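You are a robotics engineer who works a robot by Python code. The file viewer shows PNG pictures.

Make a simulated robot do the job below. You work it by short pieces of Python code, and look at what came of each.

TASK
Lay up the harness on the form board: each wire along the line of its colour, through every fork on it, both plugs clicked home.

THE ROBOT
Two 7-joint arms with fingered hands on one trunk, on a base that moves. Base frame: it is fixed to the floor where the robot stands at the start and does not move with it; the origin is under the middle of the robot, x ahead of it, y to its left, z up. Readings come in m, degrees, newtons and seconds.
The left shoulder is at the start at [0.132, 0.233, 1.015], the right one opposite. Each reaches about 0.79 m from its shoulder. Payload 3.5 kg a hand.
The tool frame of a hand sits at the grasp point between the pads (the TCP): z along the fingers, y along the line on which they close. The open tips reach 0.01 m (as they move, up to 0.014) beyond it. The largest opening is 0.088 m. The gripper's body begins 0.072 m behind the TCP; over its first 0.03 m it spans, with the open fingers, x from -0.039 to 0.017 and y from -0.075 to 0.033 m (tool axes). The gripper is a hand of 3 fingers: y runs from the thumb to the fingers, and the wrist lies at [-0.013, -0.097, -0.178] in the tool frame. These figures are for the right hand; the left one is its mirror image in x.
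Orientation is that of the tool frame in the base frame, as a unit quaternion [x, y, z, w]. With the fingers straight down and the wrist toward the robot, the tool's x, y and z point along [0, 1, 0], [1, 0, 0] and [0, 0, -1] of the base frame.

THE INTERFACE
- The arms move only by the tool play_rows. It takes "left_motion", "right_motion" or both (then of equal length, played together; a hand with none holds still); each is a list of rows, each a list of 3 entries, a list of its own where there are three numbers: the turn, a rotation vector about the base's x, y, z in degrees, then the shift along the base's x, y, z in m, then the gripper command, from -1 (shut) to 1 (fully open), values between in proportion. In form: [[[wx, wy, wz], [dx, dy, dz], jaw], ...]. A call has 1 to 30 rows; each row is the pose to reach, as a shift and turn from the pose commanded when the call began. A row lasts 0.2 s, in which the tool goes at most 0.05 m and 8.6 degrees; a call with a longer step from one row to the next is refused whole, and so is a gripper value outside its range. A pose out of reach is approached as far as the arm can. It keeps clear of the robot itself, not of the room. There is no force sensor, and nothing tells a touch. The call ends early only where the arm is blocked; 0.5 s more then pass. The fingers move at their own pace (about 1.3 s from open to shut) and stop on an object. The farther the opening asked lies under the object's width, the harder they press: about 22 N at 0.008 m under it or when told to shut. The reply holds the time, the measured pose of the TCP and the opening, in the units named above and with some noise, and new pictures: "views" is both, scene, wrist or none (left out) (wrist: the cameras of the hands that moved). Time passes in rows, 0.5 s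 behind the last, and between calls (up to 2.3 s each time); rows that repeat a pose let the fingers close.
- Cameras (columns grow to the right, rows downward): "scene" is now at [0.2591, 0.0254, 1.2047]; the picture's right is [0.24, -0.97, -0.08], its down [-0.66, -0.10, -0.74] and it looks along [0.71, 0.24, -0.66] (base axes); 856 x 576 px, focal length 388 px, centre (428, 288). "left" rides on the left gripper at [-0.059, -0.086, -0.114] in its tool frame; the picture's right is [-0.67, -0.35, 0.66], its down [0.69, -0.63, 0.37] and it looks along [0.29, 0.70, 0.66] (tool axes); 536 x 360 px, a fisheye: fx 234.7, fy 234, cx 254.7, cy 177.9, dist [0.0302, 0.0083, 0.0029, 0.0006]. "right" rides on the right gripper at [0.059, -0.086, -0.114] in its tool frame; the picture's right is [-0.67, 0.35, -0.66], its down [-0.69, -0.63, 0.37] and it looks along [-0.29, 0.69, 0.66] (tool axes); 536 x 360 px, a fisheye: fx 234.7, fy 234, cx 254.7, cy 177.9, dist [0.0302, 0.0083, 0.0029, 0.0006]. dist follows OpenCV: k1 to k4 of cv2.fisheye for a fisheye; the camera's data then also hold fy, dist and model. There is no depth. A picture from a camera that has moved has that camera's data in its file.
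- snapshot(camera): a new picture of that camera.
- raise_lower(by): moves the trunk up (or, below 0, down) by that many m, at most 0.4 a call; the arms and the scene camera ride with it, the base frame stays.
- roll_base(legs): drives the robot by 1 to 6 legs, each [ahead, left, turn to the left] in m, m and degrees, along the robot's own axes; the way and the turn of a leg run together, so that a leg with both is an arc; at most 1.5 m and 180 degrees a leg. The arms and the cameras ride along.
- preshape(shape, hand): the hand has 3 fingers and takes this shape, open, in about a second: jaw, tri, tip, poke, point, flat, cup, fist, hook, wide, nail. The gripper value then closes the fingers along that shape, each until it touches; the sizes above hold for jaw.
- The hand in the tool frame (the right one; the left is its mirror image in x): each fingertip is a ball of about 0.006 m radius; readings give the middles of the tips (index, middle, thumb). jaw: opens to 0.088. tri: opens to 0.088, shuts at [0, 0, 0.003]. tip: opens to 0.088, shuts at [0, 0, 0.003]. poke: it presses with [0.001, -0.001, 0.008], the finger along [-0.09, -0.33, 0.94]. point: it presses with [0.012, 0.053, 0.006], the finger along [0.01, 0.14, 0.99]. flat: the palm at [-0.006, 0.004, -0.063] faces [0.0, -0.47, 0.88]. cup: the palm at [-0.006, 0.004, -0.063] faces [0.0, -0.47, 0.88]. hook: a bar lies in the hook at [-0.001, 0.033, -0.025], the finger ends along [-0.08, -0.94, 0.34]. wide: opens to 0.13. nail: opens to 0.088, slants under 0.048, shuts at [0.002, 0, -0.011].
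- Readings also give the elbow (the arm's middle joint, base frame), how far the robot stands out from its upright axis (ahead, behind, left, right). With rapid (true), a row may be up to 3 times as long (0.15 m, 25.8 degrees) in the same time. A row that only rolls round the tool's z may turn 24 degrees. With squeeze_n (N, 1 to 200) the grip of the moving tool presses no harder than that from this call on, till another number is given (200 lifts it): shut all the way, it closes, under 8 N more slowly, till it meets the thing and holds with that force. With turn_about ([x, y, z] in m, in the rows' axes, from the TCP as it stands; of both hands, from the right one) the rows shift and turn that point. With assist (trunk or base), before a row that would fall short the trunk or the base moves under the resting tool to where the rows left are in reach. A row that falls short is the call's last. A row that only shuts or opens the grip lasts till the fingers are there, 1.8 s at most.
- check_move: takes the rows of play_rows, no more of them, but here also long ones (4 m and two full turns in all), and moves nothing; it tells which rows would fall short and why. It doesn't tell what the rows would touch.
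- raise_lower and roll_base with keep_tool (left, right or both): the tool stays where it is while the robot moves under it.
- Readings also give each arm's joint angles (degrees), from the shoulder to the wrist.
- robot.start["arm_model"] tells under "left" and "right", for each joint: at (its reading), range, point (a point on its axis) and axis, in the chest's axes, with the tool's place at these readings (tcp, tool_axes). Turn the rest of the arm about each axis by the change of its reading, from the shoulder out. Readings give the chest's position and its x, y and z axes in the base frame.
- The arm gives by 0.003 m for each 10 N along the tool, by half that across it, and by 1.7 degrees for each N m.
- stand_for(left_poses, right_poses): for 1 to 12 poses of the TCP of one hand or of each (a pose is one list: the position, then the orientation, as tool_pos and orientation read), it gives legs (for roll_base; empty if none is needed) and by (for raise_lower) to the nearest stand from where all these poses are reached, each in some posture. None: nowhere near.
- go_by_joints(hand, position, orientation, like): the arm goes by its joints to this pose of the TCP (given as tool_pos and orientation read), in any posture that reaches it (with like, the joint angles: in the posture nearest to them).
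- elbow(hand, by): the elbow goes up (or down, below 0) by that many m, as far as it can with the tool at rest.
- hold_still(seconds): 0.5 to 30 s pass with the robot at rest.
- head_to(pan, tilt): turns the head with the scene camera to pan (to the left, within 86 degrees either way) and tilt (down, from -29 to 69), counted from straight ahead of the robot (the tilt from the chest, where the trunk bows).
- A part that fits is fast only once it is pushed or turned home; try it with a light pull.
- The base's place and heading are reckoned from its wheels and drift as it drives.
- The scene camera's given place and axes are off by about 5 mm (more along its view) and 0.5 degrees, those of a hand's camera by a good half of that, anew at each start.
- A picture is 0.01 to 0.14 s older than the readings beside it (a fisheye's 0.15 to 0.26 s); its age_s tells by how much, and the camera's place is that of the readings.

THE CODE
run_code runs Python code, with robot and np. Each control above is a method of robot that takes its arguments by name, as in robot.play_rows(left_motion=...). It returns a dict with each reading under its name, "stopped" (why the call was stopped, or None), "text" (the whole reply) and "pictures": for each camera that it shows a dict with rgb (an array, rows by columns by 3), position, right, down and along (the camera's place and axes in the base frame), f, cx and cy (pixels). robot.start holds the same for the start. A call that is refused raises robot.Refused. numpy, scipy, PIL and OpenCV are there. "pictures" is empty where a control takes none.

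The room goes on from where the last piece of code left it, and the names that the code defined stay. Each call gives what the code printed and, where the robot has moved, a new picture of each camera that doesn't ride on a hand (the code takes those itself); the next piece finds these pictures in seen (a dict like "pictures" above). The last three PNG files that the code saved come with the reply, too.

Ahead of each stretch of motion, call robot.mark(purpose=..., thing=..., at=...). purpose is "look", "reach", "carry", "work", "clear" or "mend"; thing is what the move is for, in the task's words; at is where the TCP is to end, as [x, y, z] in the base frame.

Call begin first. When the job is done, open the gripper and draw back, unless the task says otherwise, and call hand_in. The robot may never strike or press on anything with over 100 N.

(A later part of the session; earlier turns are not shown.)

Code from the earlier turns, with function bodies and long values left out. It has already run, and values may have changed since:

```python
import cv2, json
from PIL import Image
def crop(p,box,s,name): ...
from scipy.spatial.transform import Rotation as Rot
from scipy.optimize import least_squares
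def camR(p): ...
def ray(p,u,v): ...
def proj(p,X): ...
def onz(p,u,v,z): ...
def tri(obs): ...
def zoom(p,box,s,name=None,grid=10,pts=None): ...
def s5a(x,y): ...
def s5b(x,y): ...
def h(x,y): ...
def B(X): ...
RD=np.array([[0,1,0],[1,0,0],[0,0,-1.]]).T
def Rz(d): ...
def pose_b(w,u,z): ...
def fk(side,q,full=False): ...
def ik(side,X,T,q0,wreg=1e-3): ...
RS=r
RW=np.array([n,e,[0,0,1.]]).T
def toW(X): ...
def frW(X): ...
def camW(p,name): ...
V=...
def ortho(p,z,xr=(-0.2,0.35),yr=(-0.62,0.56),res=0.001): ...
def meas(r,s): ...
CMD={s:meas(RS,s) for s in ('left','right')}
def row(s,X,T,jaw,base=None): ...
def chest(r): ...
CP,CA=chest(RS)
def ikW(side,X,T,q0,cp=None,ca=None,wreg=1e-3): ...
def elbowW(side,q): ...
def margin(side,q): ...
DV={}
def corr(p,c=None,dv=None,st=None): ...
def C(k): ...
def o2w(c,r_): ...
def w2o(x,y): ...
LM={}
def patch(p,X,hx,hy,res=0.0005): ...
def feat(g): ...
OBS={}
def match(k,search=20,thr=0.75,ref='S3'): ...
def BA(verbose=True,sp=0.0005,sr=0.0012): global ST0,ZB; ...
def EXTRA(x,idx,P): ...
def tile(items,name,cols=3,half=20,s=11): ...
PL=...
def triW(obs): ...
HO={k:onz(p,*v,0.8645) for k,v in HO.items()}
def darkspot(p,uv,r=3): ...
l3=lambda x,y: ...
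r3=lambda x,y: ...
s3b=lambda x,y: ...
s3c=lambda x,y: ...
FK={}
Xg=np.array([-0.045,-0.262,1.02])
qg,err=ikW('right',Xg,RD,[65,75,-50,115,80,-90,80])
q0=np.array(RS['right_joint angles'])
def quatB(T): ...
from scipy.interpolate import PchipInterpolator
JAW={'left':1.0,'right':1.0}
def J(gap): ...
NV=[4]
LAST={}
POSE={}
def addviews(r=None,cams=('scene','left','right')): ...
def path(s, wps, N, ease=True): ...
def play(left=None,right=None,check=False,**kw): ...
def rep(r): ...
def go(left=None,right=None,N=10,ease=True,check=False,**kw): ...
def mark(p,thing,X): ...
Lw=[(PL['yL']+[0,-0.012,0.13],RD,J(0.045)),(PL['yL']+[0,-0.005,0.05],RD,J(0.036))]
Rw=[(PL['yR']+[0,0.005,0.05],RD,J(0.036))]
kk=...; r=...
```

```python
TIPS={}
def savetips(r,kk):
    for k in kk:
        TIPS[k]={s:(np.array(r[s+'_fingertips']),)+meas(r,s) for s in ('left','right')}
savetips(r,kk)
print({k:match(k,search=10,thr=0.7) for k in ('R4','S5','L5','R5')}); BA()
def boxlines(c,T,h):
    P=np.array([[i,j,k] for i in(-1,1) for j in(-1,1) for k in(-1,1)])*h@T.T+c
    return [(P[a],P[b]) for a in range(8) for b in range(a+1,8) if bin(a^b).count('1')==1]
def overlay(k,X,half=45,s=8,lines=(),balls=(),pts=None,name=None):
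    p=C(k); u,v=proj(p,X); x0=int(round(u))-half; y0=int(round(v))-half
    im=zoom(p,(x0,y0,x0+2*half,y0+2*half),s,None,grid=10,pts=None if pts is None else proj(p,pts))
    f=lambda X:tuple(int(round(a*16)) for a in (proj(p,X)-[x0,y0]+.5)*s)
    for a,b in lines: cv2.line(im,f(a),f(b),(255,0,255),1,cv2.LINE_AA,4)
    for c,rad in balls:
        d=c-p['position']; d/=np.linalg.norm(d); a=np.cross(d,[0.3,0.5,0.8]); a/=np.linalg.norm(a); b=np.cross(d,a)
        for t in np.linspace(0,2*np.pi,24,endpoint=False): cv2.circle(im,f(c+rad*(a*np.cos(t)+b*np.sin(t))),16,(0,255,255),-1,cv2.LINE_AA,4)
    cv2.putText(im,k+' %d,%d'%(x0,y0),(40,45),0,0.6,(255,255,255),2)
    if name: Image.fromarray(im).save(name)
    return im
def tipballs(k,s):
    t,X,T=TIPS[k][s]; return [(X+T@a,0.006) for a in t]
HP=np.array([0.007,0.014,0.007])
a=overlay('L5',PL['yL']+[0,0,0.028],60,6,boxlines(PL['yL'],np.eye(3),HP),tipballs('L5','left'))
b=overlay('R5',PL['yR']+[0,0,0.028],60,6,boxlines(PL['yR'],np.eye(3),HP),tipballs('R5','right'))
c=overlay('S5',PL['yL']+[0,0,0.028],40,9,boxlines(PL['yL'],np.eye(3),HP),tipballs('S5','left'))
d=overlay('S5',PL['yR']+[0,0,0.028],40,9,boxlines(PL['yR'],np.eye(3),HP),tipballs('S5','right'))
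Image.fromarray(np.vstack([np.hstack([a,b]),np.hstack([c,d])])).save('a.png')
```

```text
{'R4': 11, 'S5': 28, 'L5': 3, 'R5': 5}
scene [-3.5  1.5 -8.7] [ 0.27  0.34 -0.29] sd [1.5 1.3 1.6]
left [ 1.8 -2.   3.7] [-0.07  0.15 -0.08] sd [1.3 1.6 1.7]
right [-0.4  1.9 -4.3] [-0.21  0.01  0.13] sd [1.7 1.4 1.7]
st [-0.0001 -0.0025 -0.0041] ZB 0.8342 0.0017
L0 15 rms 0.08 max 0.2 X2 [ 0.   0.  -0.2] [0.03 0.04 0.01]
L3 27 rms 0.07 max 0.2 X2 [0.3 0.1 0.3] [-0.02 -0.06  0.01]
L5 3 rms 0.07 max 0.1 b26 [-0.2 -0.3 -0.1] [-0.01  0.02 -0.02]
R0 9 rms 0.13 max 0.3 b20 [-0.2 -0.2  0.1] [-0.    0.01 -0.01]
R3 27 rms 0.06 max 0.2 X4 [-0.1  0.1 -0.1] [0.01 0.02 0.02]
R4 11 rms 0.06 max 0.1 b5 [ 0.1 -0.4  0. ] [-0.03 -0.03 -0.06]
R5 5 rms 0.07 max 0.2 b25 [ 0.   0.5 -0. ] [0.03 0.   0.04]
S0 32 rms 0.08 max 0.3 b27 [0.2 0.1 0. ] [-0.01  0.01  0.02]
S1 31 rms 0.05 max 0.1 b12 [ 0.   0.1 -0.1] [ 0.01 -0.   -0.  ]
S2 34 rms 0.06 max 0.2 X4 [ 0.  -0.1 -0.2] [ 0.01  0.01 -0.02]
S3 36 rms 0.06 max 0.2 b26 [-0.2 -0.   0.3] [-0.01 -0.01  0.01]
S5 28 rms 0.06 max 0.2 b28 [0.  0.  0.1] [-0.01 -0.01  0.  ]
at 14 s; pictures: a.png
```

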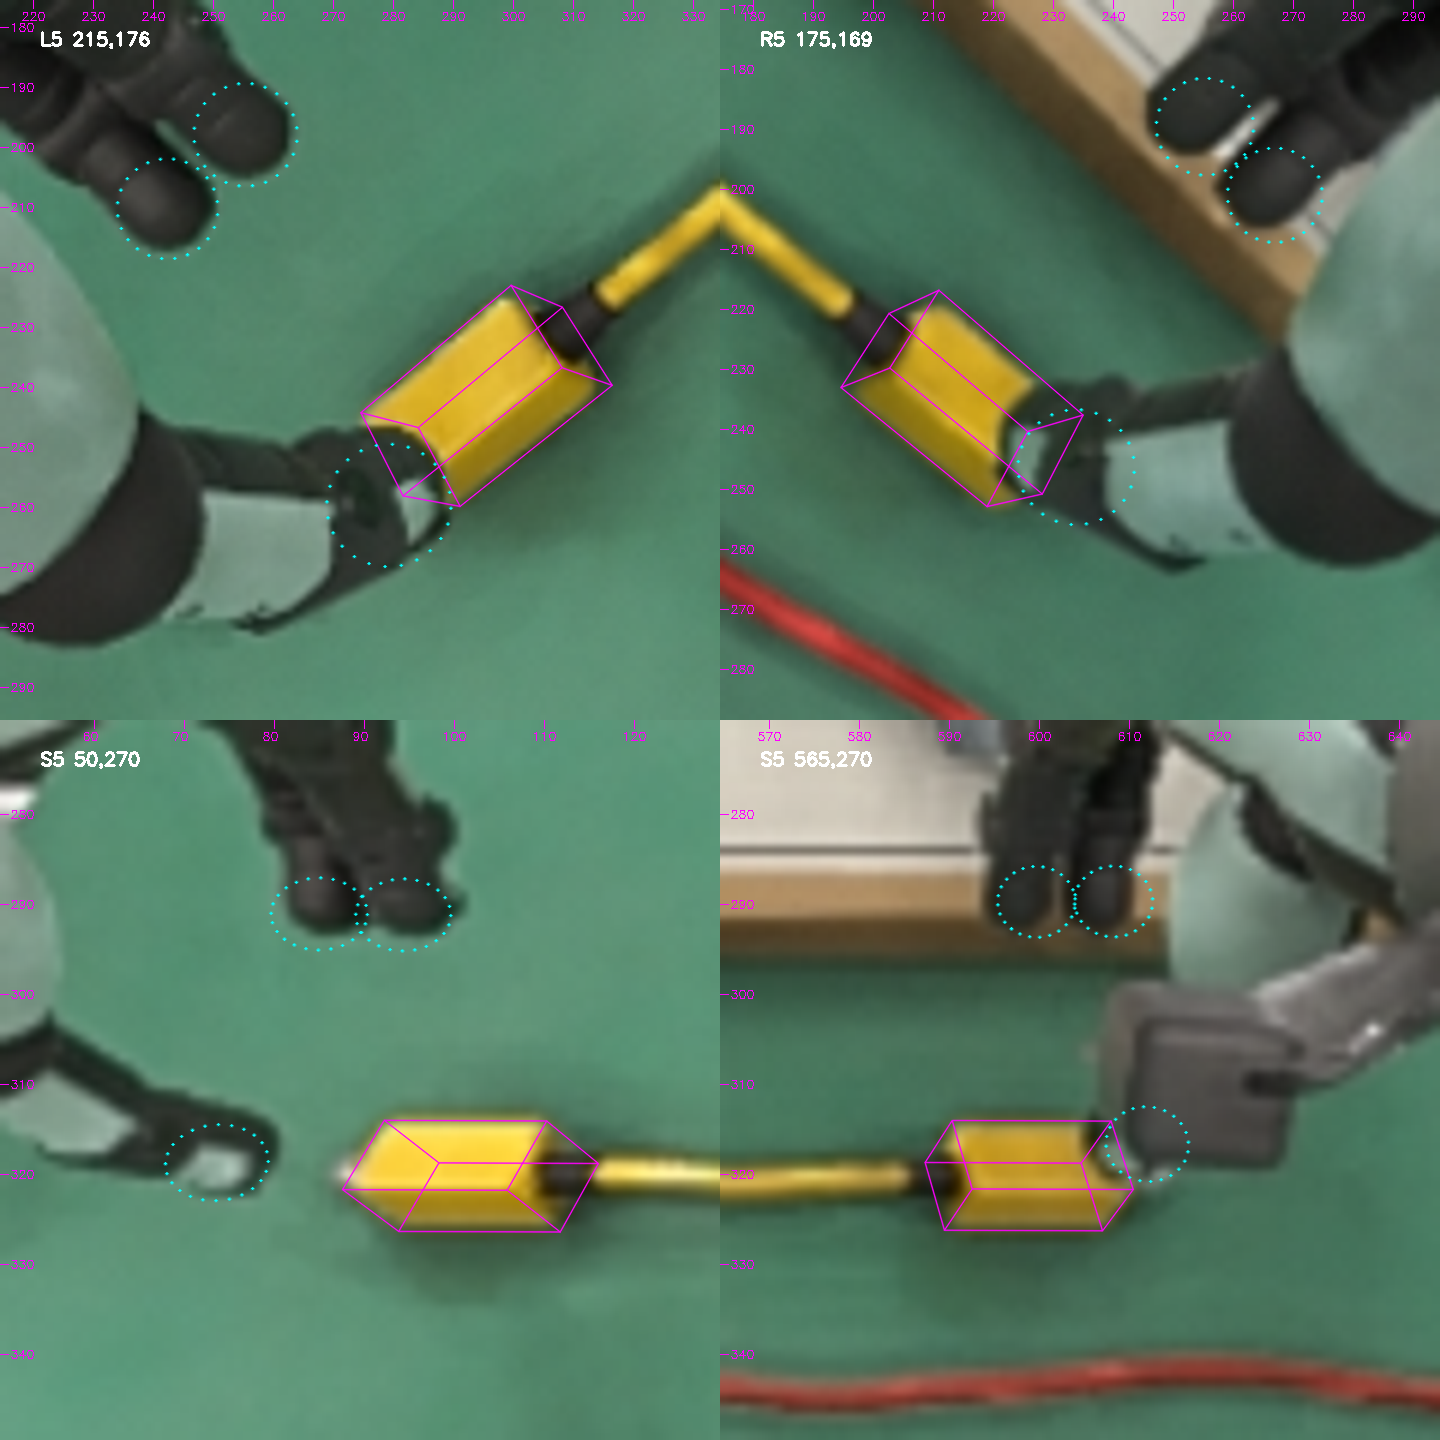

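```python
FIX={}
def EXTRA(x,idx,P): return np.concatenate([np.zeros(1)]+[(P[l]-X)/0.0006 for l,X in FIX.items()])
def addtip(name,k,s,i,obs):
    X=tipballs(k,s)[i][0]; LM[name]=X.copy(); FIX[name]=X.copy()
    for kk_,uv,sg in obs: OBS[(kk_,name)]=(*uv,sg)
l5=lambda x,y:(215+x/6-.5,176+y/6-.5); r5=lambda x,y:(175+(x-720)/6-.5,169+y/6-.5)
s5l=lambda x,y:(50+x/9-.5,270+(y-720)/9-.5); s5r=lambda x,y:(565+(x-720)/9-.5,270+(y-720)/9-.5)
addtip('tL5i','L5','left',0,[('L5',l5(241,129),0.8),('S5',s5l(412,904),0.7)])
addtip('tL5m','L5','left',1,[('L5',l5(165,201),0.8),('S5',s5l(325,903),0.7)])
addtip('tR5i','R5','right',0,[('R5',r5(1194,109),0.8),('S5',s5r(1020,897),0.7)])
addtip('tR5m','R5','right',1,[('R5',r5(1266,183),0.8),('S5',s5r(1103,897),0.7)])
BA()
for l in FIX: print(l,(LM[l]-FIX[l])*1000)
def colormask(rgb,col):
    f=rgb.astype(np.float32); R_,G_,B_=f[...,0],f[...,1],f[...,2]; s=R_+G_+B_+30
    if col=='y': return np.clip(((np.minimum(R_,G_*1.3)-B_)/s-0.05)/0.2,0,1)
    if col=='r': return np.clip(((R_-np.maximum(G_,B_))/s-0.0)/0.2,0,1)
    if col=='b': return np.clip(((B_-np.maximum(R_,G_))/s-0.0)/0.13,0,1)
HP=np.array([0.007,0.013,0.007])
a=overlay('L5',PL['yL'],30,12,boxlines(PL['yL'],np.eye(3),HP)); b=overlay('R5',PL['yR'],30,12,boxlines(PL['yR'],np.eye(3),HP))
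c=overlay('L3',PL['yL'],20,18,boxlines(PL['yL'],np.eye(3),HP)); d=overlay('R4',PL['yR'],20,18,boxlines(PL['yR'],np.eye(3),HP))
Image.fromarray(np.vstack([np.hstack([a,b]),np.hstack([c,d])])).save('a.png')
crop(V['R4'],(0,0,536,360),2.5,'b.png')
```

```text
scene [ -2.9   1.9 -10.9] [ 0.26  0.34 -0.31] sd [1.  0.7 0.8]
left [ 2.2 -1.7  1.7] [-0.07  0.16 -0.1 ] sd [0.8 0.8 1.2]
right [ 0.5  3.3 -5.8] [-0.21 -0.01  0.11] sd [0.7 0.7 1.2]
st [-0.     -0.0032 -0.0041] ZB 0.835 0.001
L0 15 rms 0.08 max 0.2 X2 [ 0.   0.  -0.2] [0.03 0.04 0.01]
L3 27 rms 0.08 max 0.3 X2 [0.3 0.1 0.3] [-0.02 -0.06  0.02]
L5 5 rms 0.1 max 0.2 tL5m [-0.2 -0.2 -0.2] [-0.    0.02 -0.02]
R0 9 rms 0.13 max 0.3 b20 [-0.2 -0.2  0.1] [-0.01  0.01 -0.02]
R3 27 rms 0.06 max 0.2 X4 [-0.1  0.1 -0.1] [0.02 0.02 0.03]
R4 11 rms 0.06 max 0.1 b5 [ 0.1 -0.4  0. ] [-0.03 -0.03 -0.06]
R5 7 rms 0.14 max 0.4 tR5i [-0.1  0.4 -0.1] [0.02 0.01 0.04]
S0 32 rms 0.08 max 0.3 b27 [0.2 0.1 0.1] [-0.    0.01  0.02]
S1 31 rms 0.05 max 0.1 b12 [ 0.   0.2 -0.1] [0.02 0.   0.  ]
S2 34 rms 0.05 max 0.2 b25 [-0.  0.  0.] [ 0.02 -0.01 -0.01]
S3 36 rms 0.06 max 0.2 b26 [-0.2 -0.2  0.1] [-0.02  0.   -0.  ]
S5 32 rms 0.1 max 0.4 tL5i [-0.1 -0.1  0. ] [-0.02  0.   -0.  ]
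tL5i [ 0.1518 -0.0871 -0.0306]
tL5m [ 0.1274 -0.1108  0.0282]
tR5i [ 0.1389  0.3873 -0.0557]
tR5m [-0.055  -0.0381 -0.0303]
at 14 s; pictures: a.png, b.png
```

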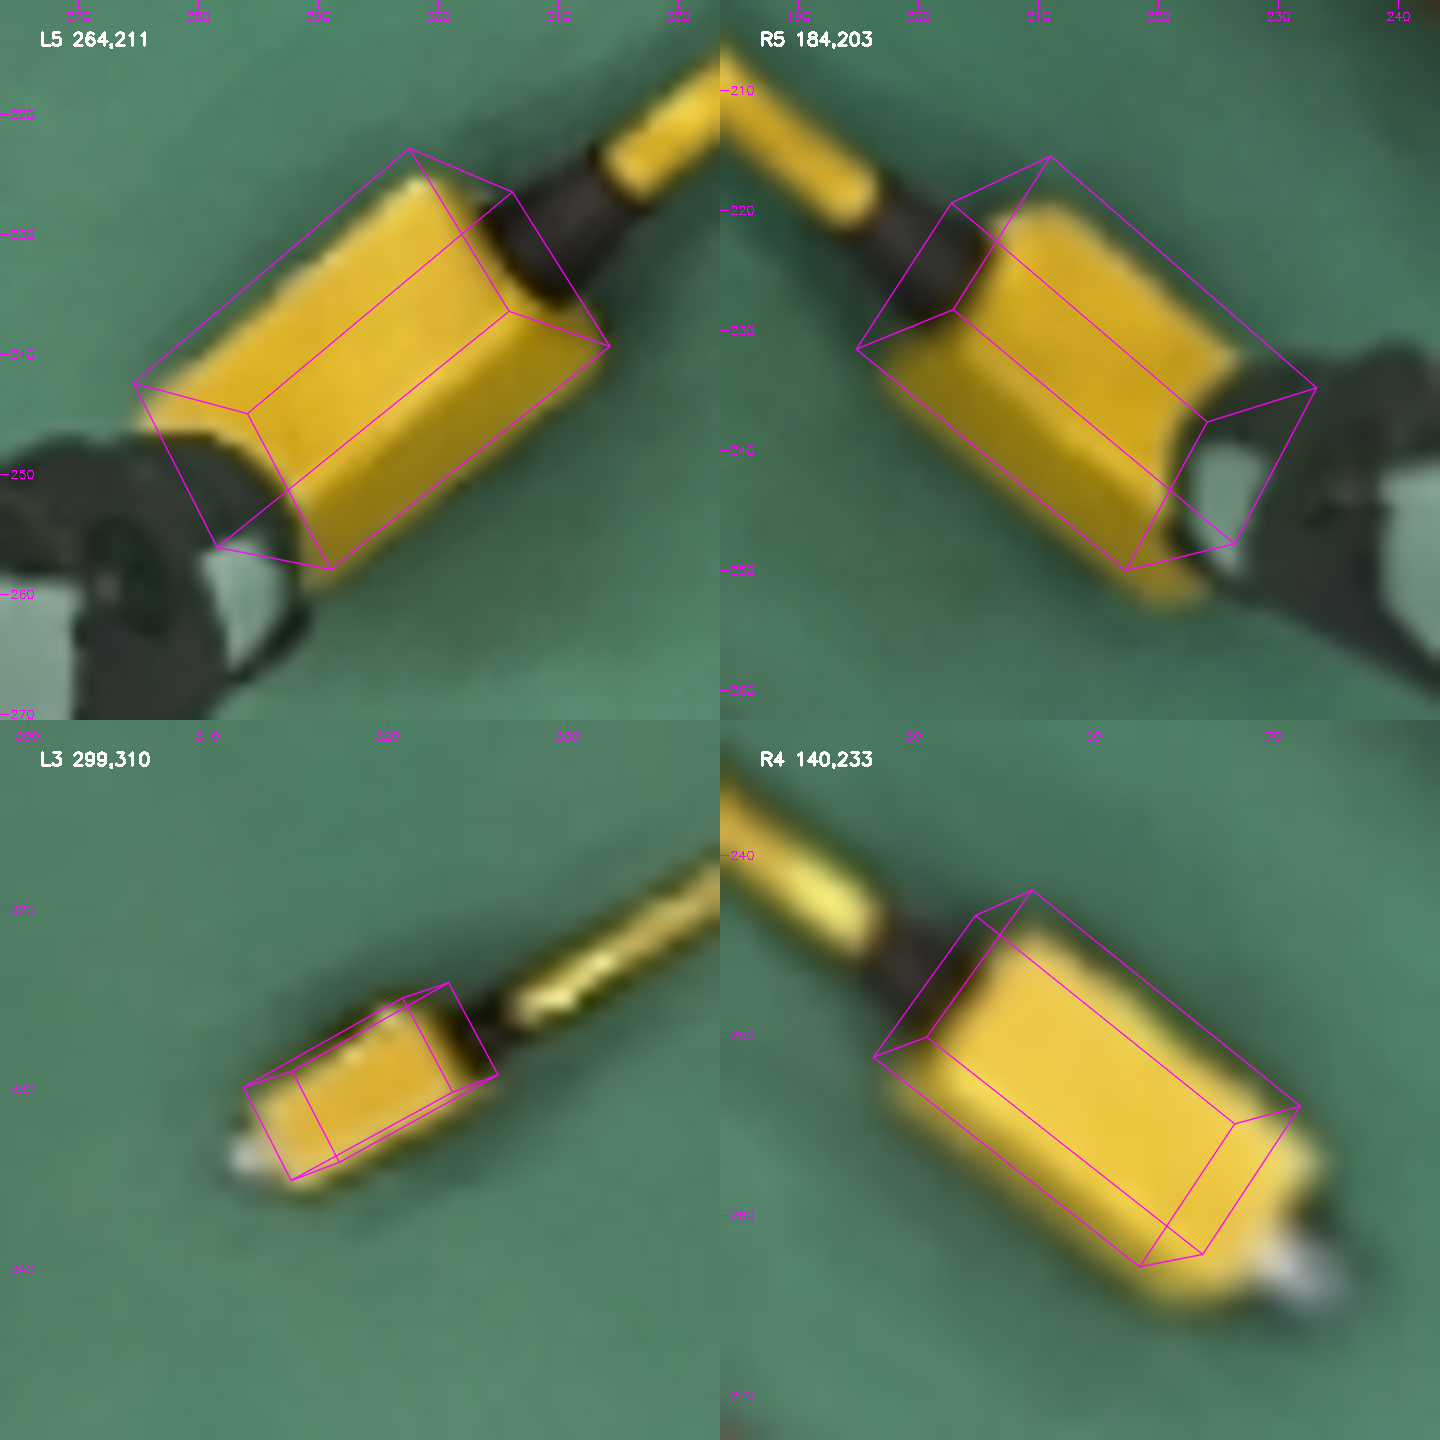

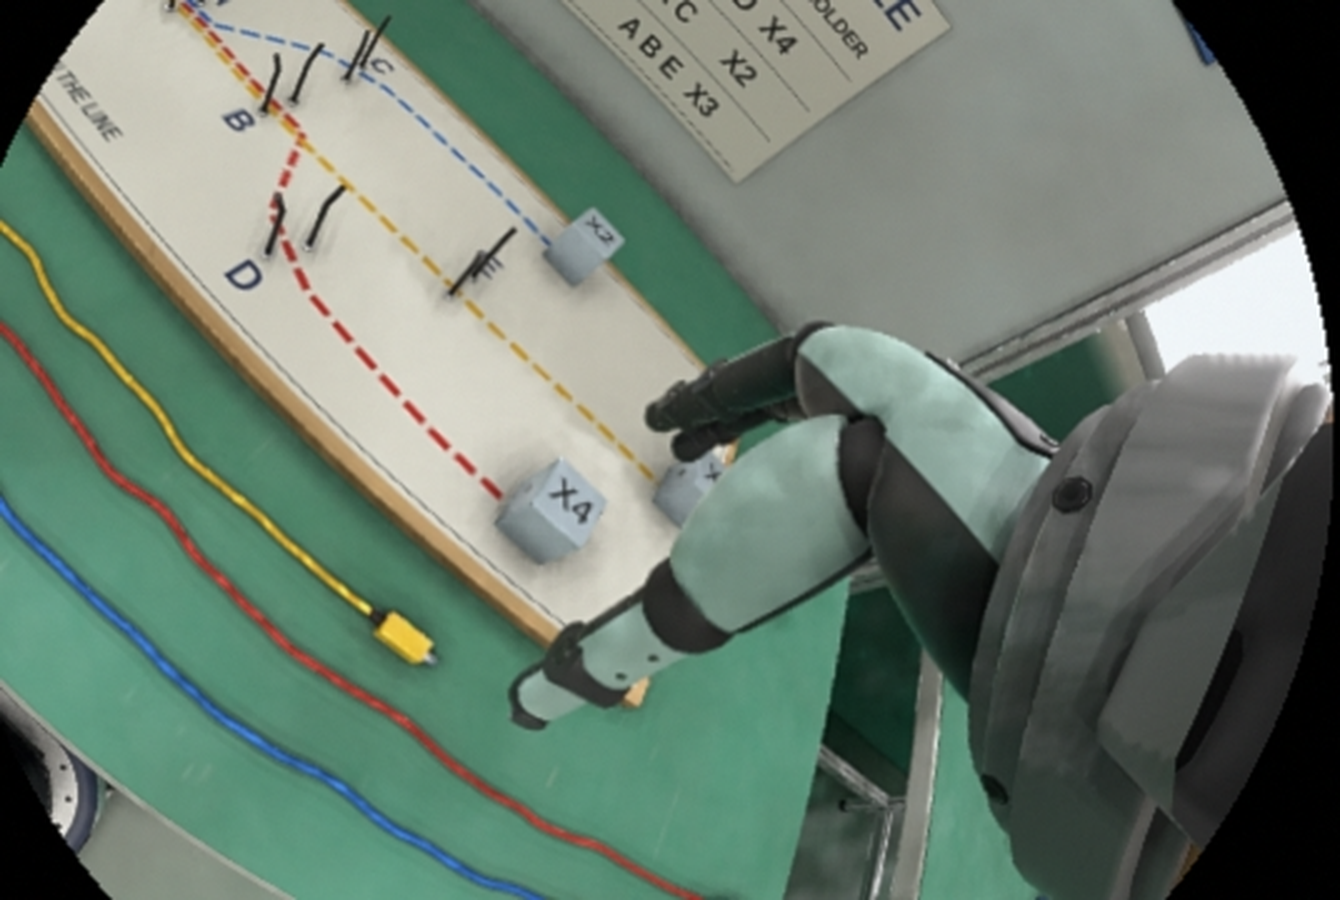

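```python
from scipy.ndimage import map_coordinates
SG=np.array([[i,j,k] for i in(-1,1) for j in(-1,1) for k in(-1,1)],float)
SPH=np.array([[np.cos(a)*np.cos(b),np.sin(a)*np.cos(b),np.sin(b)] for a in np.linspace(0,np.pi/2,4) for b in np.linspace(0,np.pi/2,4)])
def hullpts(p,c,T,h,rad=0.0012):
    P=(SG[:,None,:]*((h-rad)+rad*SPH[None])).reshape(-1,3)@T.T+c
    uv=proj(p,P); return uv[cv2.convexHull(uv.astype(np.float32),returnPoints=False)[:,0]]
def edges(p,c,T,h,col,rng_=3.0,dark=45):
    H=hullpts(p,c,T,h); f=p['rgb'].astype(np.float32); out=[]; cen=H.mean(0)
    for a,b in zip(H,np.roll(H,-1,0)):
        L=np.linalg.norm(b-a)
        if L<3: continue
        t=(b-a)/L; nn=np.array([t[1],-t[0]]); nn*=np.sign(nn@(a-cen))
        for s in np.arange(1.0,L-0.9,0.7):
            q=a+t*s; d=np.arange(-rng_-1,rng_+1.01,0.25); pts=q+d[:,None]*nn
            cs=np.stack([map_coordinates(f[...,i],[pts[:,1],pts[:,0]],order=1) for i in range(3)],-1)
            m=colormask(cs,col)
            if m[:4].mean()<0.7 or m[-4:].mean()>0.25 or cs[-4:].mean()<dark: continue
            ci=cs[:4].mean(0); co=cs[-4:].mean(0)
            ch=lambda v:np.stack([v[...,0]-v[...,1],v[...,2]-v[...,1]],-1)
            w=ch(ci)-ch(co); al=(ch(cs)-ch(co))@w/(w@w)
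            i=np.where((al[:-1]>=0.5)&(al[1:]<0.5))[0]
            if len(i)!=1: continue
            i=i[0]; dd=d[i]+0.25*(al[i]-0.5)/(al[i]-al[i+1]); out.append((*(q+dd*nn),*nn))
    return np.array(out).reshape(-1,4)
def fitplug(ks,c,col,T=np.eye(3),free=(0,1,2,5),h=None,fith=False,prior=None,verbose=True):
    h=HP.copy() if h is None else h; c=np.array(c,float); ps=[C(k) for k in ks]; x=np.zeros(9); fr=list(free)+([6,7,8] if fith else [])
    def un(x): return c+x[:3],Rot.from_rotvec(x[3:6]).as_matrix()@T,h+x[6:]
    for rg in (4.0,2.5,2.0):
        E=[edges(p,*un(x),col,rg) for p in ps]
        def f(y):
            z=x.copy(); z[fr]=y; o=[]
            for p,e_ in zip(ps,E):
                if len(e_)==0: continue
                H=hullpts(p,*un(z)); o.append(((e_[:,:2]*e_[:,2:]).sum(1)-(e_[:,2:]@H.T).max(1))/0.5)
            o.append(y/(np.array(prior if prior is not None else [.004]*3+[.1]*3+[.002]*3)[fr])); return np.concatenate(o)
        s=least_squares(f,x[fr],x_scale=0.001,loss='soft_l1',diff_step=None); x[fr]=s.x
    cc,TT,hh=un(x)
    if verbose: print(ks,[len(e_) for e_ in E],'c',cc,'rot',np.round(np.degrees(Rot.from_matrix(TT).as_rotvec()),1),'h',hh,'rms',round(float(np.sqrt(np.mean(s.fun**2))*0.5),2))
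    return cc,TT,hh
sh=np.array([-0.001,-0.0015,0.0008])
yL=fitplug(['L5','L3','S3','S5','S2'],PL['yL']+sh,'y',fith=True); yR=fitplug(['R5','R4','R3','S3','R0'],PL['yR']+sh,'y',fith=True)
a=overlay('L5',PL['yL'],30,12,boxlines(*yL)); b=overlay('R5',PL['yR'],30,12,boxlines(*yR))
Image.fromarray(np.hstack([a,b])).save('a.png')
for l in HO: HO[l]=LM[l]; print(l,LM[l])
```

```text
['L5', 'L3', 'S3', 'S5', 'S2'] [86, 25, 54, 53, 48] c [-0.0515  0.5081  0.8301] rot [0.  0.  0.4] h [0.0068 0.0117 0.0064] rms 0.53
['R5', 'R4', 'R3', 'S3', 'R0'] [80, 60, 34, 59, 34] c [-0.0466 -0.2736  0.8272] rot [0.  0.  0.6] h [0.0073 0.0134 0.0057] rms 0.28
h1 [0.2197 0.345  0.8606]
h2 [0.1819 0.3452 0.8603]
h3 [0.1435 0.3447 0.8607]
h4 [0.1059 0.3449 0.8604]
X2 [ 0.2748 -0.1748  0.8612]
X3 [ 0.1649 -0.3648  0.861 ]
X4 [ 0.0599 -0.2755  0.8605]
at 14 s; pictures: a.png
```

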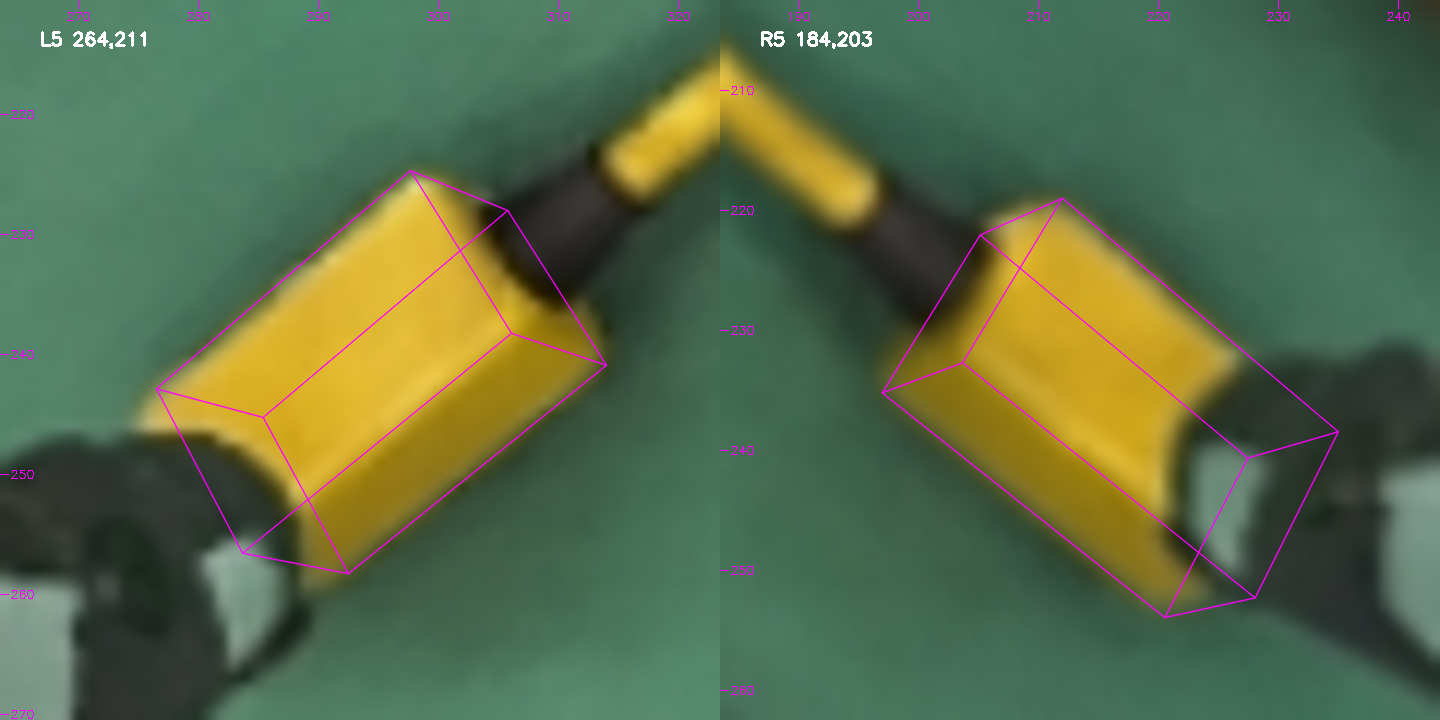

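```python
HP=np.array([0.007,0.013,0.006])
for ks in (['L5'],['L3'],['S3'],['S2'],['S0']): fitplug(ks,[-0.0495,0.509,0.8268],'y',free=(0,1,5))
yL=fitplug(['L5','L3'],[-0.0495,0.509,0.8268],'y')
for ks in (['R5'],['R4'],['R3'],['S3'],['R0']): fitplug(ks,[-0.0466,-0.2736,0.8268],'y',free=(0,1,5))
yR=fitplug(['R5','R4','R3','R0'],[-0.0466,-0.2736,0.8268],'y')
for k,col in (('rL','r'),('bL','b')): fitplug(['S3','L3','S2','L0'],PL[k]+[0,0,-0.001],col,fith=True)
```

```text
['L5'] [90] c [-0.05    0.5104  0.8268] rot [ 0.   0.  -1.5] h [0.007 0.013 0.006] rms 0.47
['L3'] [28] c [-0.0498  0.5108  0.8268] rot [ 0.  0. -2.] h [0.007 0.013 0.006] rms 0.19
['S3'] [62] c [-0.0491  0.5115  0.8268] rot [0.  0.  0.8] h [0.007 0.013 0.006] rms 0.34
['S2'] [52] c [-0.0491  0.511   0.8268] rot [0.  0.  3.3] h [0.007 0.013 0.006] rms 0.31
['S0'] [60] c [-0.049   0.5101  0.8268] rot [ 0.   0.  14.4] h [0.007 0.013 0.006] rms 0.42
['L5', 'L3'] [90, 28] c [-0.0493  0.5108  0.8256] rot [ 0.   0.  -2.9] h [0.007 0.013 0.006] rms 0.5
['R5'] [78] c [-0.0466 -0.2734  0.8268] rot [0.  0.  2.4] h [0.007 0.013 0.006] rms 0.41
['R4'] [55] c [-0.0462 -0.2741  0.8268] rot [ 0.  0. -0.] h [0.007 0.013 0.006] rms 0.14
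['R3'] [38] c [-0.0468 -0.2744  0.8268] rot [0.  0.  6.6] h [0.007 0.013 0.006] rms 0.18
['S3'] [55] c [-0.0462 -0.2736  0.8268] rot [0.  0.  1.4] h [0.007 0.013 0.006] rms 0.25
['R0'] [37] c [-0.0457 -0.2729  0.8268] rot [ 0.   0.  -2.2] h [0.007 0.013 0.006] rms 0.1
['R5', 'R4', 'R3', 'R0'] [78, 58, 34, 38] c [-0.0467 -0.2734  0.8273] rot [0.  0.  2.3] h [0.007 0.013 0.006] rms 0.31
['S3', 'L3', 'S2', 'L0'] [48, 35, 63, 40] c [-0.0787  0.1481  0.8282] rot [ 0.  0. -1.] h [0.007  0.0134 0.0055] rms 0.13
['S3', 'L3', 'S2', 'L0'] [59, 42, 37, 48] c [-0.138   0.1103  0.8296] rot [0.  0.  0.6] h [0.0066 0.0134 0.0045] rms 0.26
at 14 s; pictures: none, as the robot has not moved
```

```python
CMD['left']=(CMD['left'][0]+[-0.0018,0,0.0009],CMD['left'][1]); CMD['right']=(CMD['right'][0]+[0.0002,0,0.0004],CMD['right'][1])
PL['yL']=np.array([-0.0497,0.5107,0.827]); PL['yR']=np.array([-0.0465,-0.2736,0.827])
gL=PL['yL']+[0,-0.0045,0.004]; gR=PL['yR']+[0,0.0045,0.004]
mark('reach','yellow wire, both plugs',gL)
pl=path('left',[(gL+[0,0,0.015],RD,J(0.034)),(gL,RD,J(0.032))],5); pr=path('right',[(gR+[0,0,0.015],RD,J(0.034)),(gR,RD,J(0.032))],5)
pl+=[(gL,RD,J(0.032)),(gL,RD,-1)]; pr+=[(gR,RD,J(0.032)),(gR,RD,-1)]
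r=play(pl,pr); print(r['left_fingertips'],r['right_fingertips'])
kk=addviews(r); savetips(r,kk); print(kk)
a=overlay(kk[1],PL['yL'],45,8,boxlines(PL['yL'],np.eye(3),HP),tipballs(kk[1],'left')); b=overlay(kk[2],PL['yR'],45,8,boxlines(PL['yR'],np.eye(3),HP),tipballs(kk[2],'right'))
c=overlay(kk[0],PL['yL'],30,12,boxlines(PL['yL'],np.eye(3),HP)); d=overlay(kk[0],PL['yR'],30,12,boxlines(PL['yR'],np.eye(3),HP))
Image.fromarray(np.vstack([np.hstack([a,b]),np.hstack([c,d])])).save('a.png')
```

```text
t 17.2 stopped: None chest [-0.4928  0.0003  1.1546]
  left [-0.047   0.5043  0.8313] err mm [ 2.7 -1.9  0.3] deg [ 0.    0.   -0.04] gap 0.0094 q [48, 98, -77, 98, 76, -18, 37]
  right [-0.0457 -0.2697  0.8326] err mm [ 0.8 -0.6  1.6] deg [0.09 0.07 0.21] gap 0.0108 q [42, 74, -57, 123, 52, -71, 91]
[[-0.0057, 0.0079, 0.0039], [0.0091, 0.0091, 0.0025], [0.0, -0.0131, 0.002]] [[0.0055, 0.0068, 0.0031], [-0.0084, 0.0085, 0.0035], [-0.001, -0.0151, 0.0019]]
['S6', 'L6', 'R6']
at 17 s; pictures: scene, a.png
```

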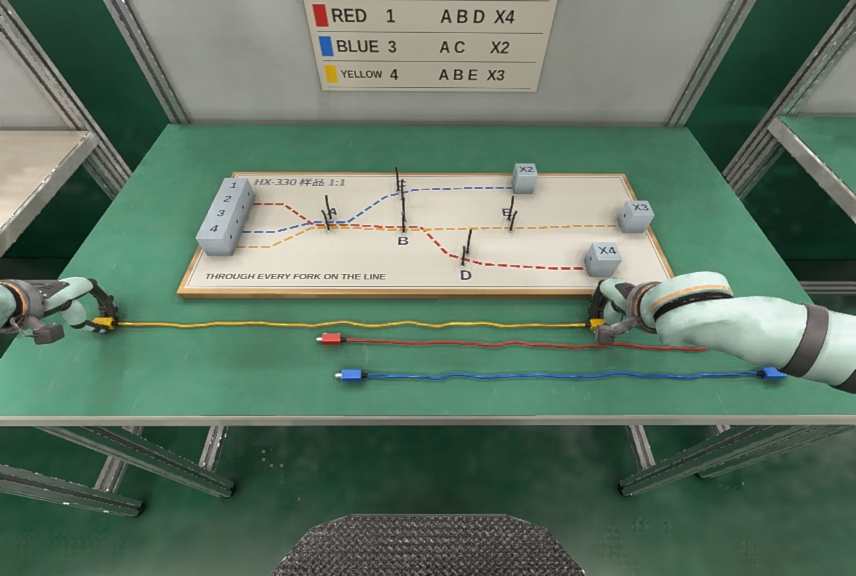

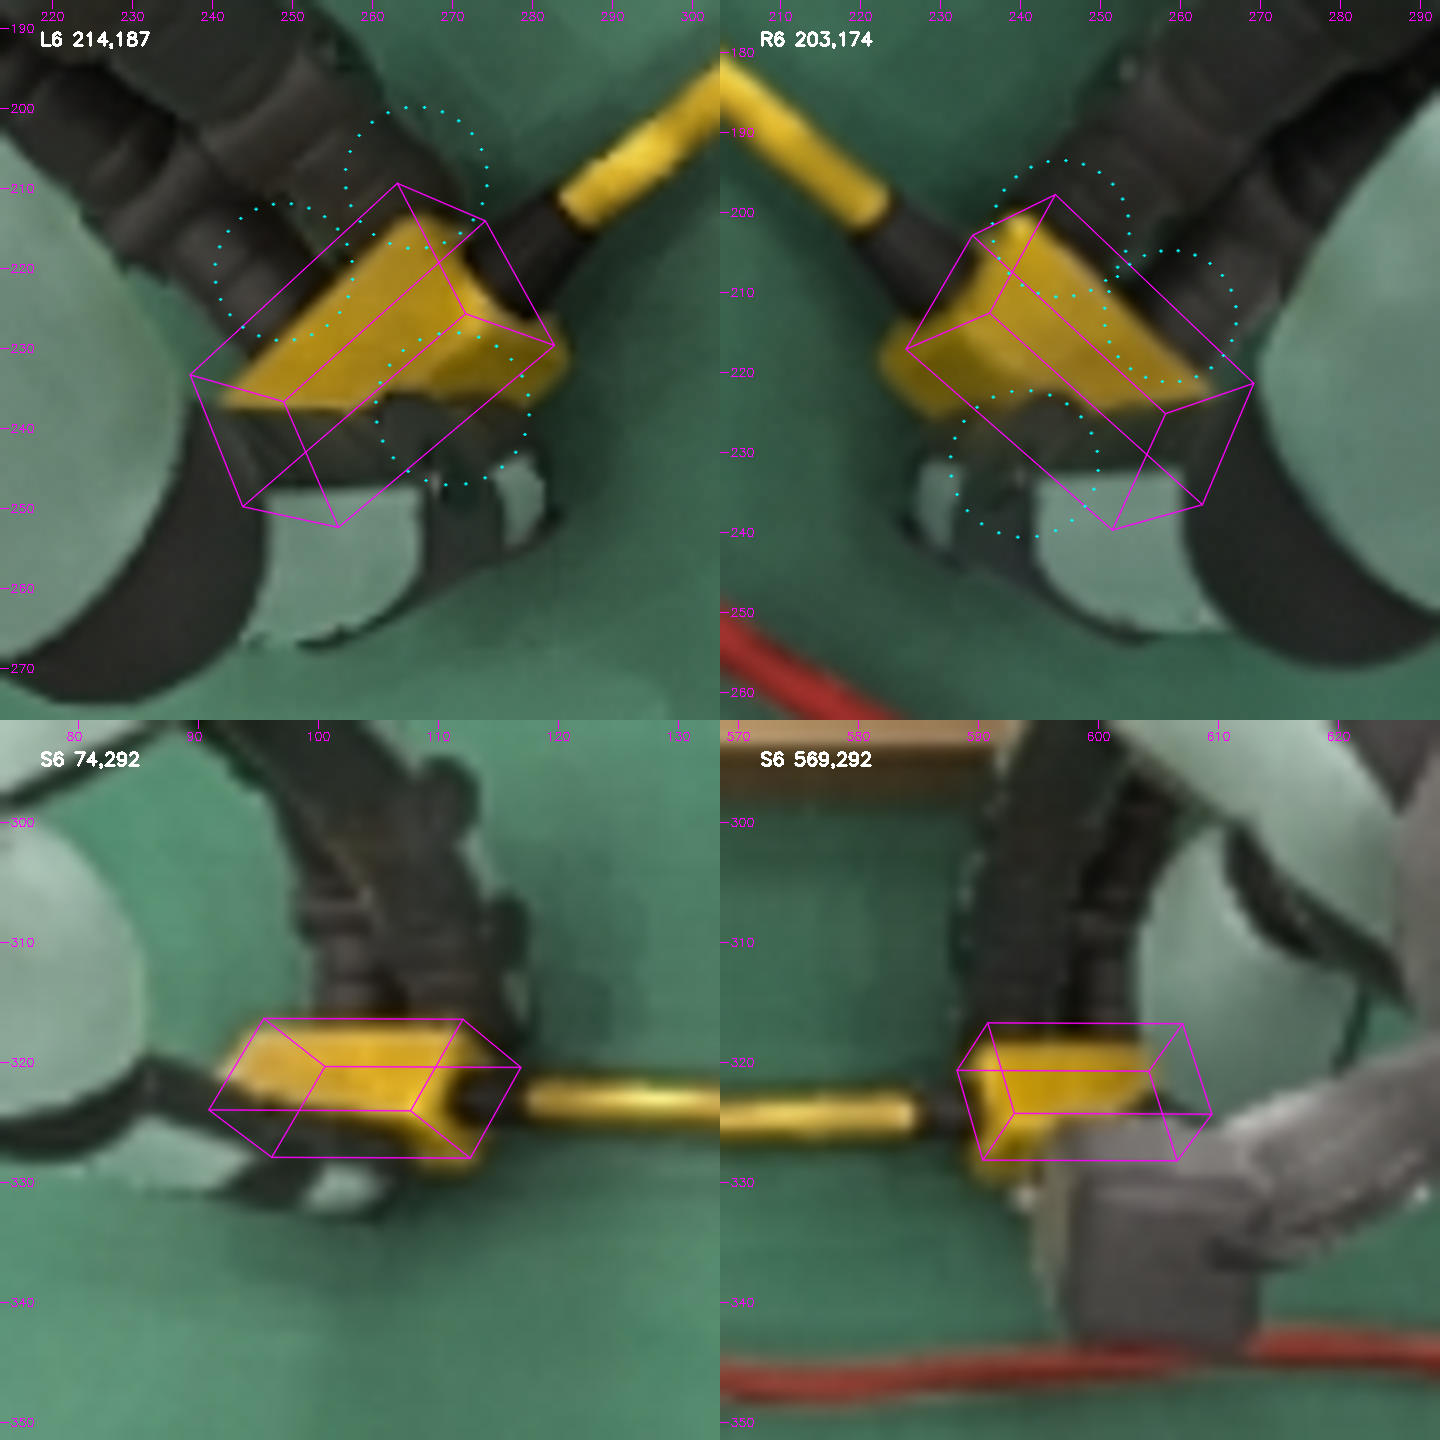

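```python
print({k:match(k,search=10,thr=0.7) for k in kk}); BA(False)
print({k:np.round(np.r_[DV[k][:3]*1000,np.degrees(DV[k][3:])],2) for k in kk if k in DV})
yL6=fitplug(['L6','S6'],PL['yL']+[-0.002,0,0],'y',free=(0,1,5)); yR6=fitplug(['R6','S6'],PL['yR']+[-0.002,0,0],'y',free=(0,1,5))
a=overlay('L6',yL6[0],30,12,boxlines(*yL6)); b=overlay('R6',yR6[0],30,12,boxlines(*yR6))
c=overlay('L6',yL6[0],30,12); d=overlay('R6',yR6[0],30,12)
Image.fromarray(np.vstack([np.hstack([a,b]),np.hstack([c,d])])).save('a.png')
for s,k,pl_ in (('left','L6',yL6),('right','R6',yR6)):
    X,T=POSE[k]; print(s,T.T@(pl_[0]-X))
```

```text
{'S6': 28, 'L6': 2, 'R6': 3}
{'S6': array([-0.12, -0.18,  0.1 , -0.02,  0.01,  0.  ]), 'L6': array([ 0.07, -0.29,  0.28, -0.02, -0.02, -0.01]), 'R6': array([-0.05, -0.4 , -0.5 , -0.03,  0.03, -0.02])}
['L6', 'S6'] [17, 19] c [-0.0521  0.5116  0.827 ] rot [0.  0.  0.1] h [0.007 0.013 0.006] rms 0.53
['R6', 'S6'] [11, 14] c [-0.0505 -0.2731  0.827 ] rot [ 0.   0.  -0.2] h [0.007 0.013 0.006] rms 0.49
left [ 0.0074 -0.0051  0.0043]
right [-0.0034 -0.0048  0.0056]
at 17 s; pictures: a.png
```

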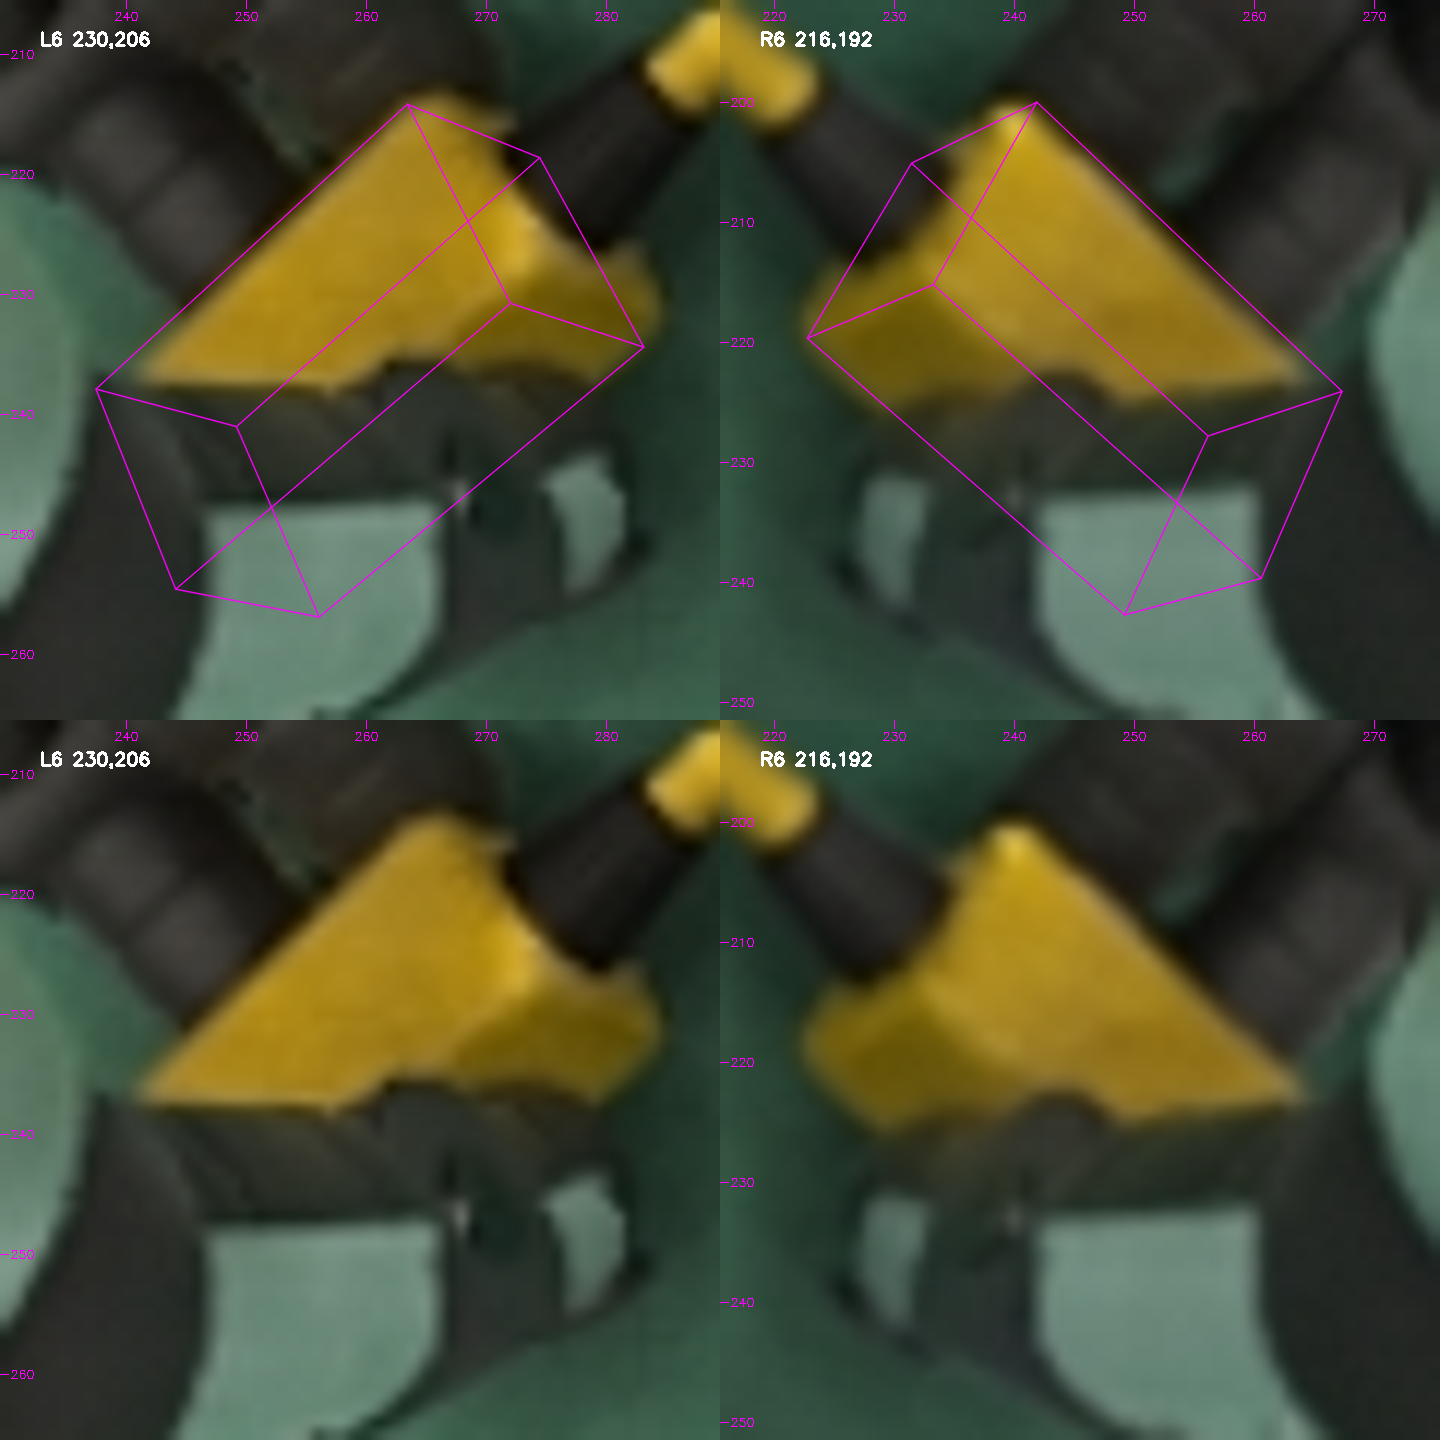

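```python
def edges(p,c,T,h,col,rng_=3.0):
    H=hullpts(p,c,T,h); f=p['rgb'].astype(np.float32); out=[]; cen=H.mean(0)
    sgn=p.get('pin',0)  # +1: pin toward +y
    boot=np.array([c+T@[0,-sgn*(h[1]+t),0] for t in np.linspace(0,0.008,5)]); buv=proj(p,boot); br=0.0042*p['f']/np.linalg.norm(boot[0]-p['position'])
    Hc=np.vstack([H,H[:1]]); cum=np.r_[0,np.cumsum(np.linalg.norm(np.diff(Hc,axis=0),axis=1))]
    for s in np.arange(0,cum[-1],0.7):
        i=np.searchsorted(cum,s,side='right')-1; t=(Hc[i+1]-Hc[i])/(cum[i+1]-cum[i]); q=Hc[i]+t*(s-cum[i]); nn=np.array([t[1],-t[0]]); nn*=np.sign(nn@(q-cen))
        if sgn and np.linalg.norm(buv-q,axis=1).min()<br+1: continue
        if 'ok' in p and not p['ok'](q,nn): continue
        d=np.arange(-rng_-1,rng_+1.01,0.25); pts=q+d[:,None]*nn
        cs=np.stack([map_coordinates(f[...,j],[pts[:,1],pts[:,0]],order=1) for j in range(3)],-1)
        m=colormask(cs,col)
        if m[:4].mean()<0.7 or m[-4:].mean()>0.3: continue
        if 'ok' not in p and cs[-4:].mean()<45: continue
        ci=cs[:4].mean(0); co=cs[-4:].mean(0)
        ch=lambda v:np.stack([v[...,0]-v[...,1],v[...,2]-v[...,1]],-1)
        w=ch(ci)-ch(co); al=(ch(cs)-ch(co))@w/(w@w)
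        j=np.where((al[:-1]>=0.5)&(al[1:]<0.5))[0]
        if len(j)!=1: continue
        j=j[0]; dd=d[j]+0.25*(al[j]-0.5)/(al[j]-al[j+1]); out.append((*(q+dd*nn),*nn))
    return np.array(out).reshape(-1,4)
def held(k):
    V[k]['pin']=1 if k[0]=='L' else -1; lim=234.5 if k[0]=='L' else 221.5
    V[k]['ok']=lambda q,nn,lim=lim: q[1]<lim
held('L6'); held('R6')
for k in ('L5','L3'): V[k]['pin']=1
for k in ('R5','R4','R3'): V[k]['pin']=-1
yL6=fitplug(['L6'],yL6[0],'y',free=(0,1,5)); yR6=fitplug(['R6'],yR6[0],'y',free=(0,1,5))
fitplug(['L6'],yL6[0],'y',free=(0,1,4,5),fith=True); fitplug(['R6'],yR6[0],'y',free=(0,1,4,5),fith=True)
def showfit(k,pl_,col,half=30,s=12):
    im=overlay(k,pl_[0],half,s,boxlines(*pl_)); p=C(k); u,v=proj(p,pl_[0]); o=np.array([int(round(u))-half,int(round(v))-half])
    for e_ in edges(p,*pl_,col,2.0): cv2.circle(im,tuple(int(a) for a in (e_[:2]-o+.5)*s),2,(0,255,255),-1)
    return im
Image.fromarray(np.hstack([showfit('L6',yL6,'y'),showfit('R6',yR6,'y')])).save('a.png')
for s,k,pl_ in (('left','L6',yL6),('right','R6',yR6)):
    X,T=POSE[k]; print(s,T.T@(pl_[0]-X))
```

```text
['L6'] [27] c [-0.0531  0.5099  0.827 ] rot [0.  0.  7.6] h [0.007 0.013 0.006] rms 0.45
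['R6'] [56] c [-0.0508 -0.2723  0.827 ] rot [0.  0.  1.5] h [0.007 0.013 0.006] rms 0.26
['L6'] [40] c [-0.0524  0.5099  0.827 ] rot [0.  0.  1.8] h [0.0061 0.013  0.0073] rms 0.13
['R6'] [58] c [-0.0511 -0.2723  0.827 ] rot [ 0.   0.3 -1.8] h [0.0071 0.013  0.0061] rms 0.19
left [ 0.0056 -0.0061  0.0043]
right [-0.0026 -0.0052  0.0056]
at 17 s; pictures: a.png
```

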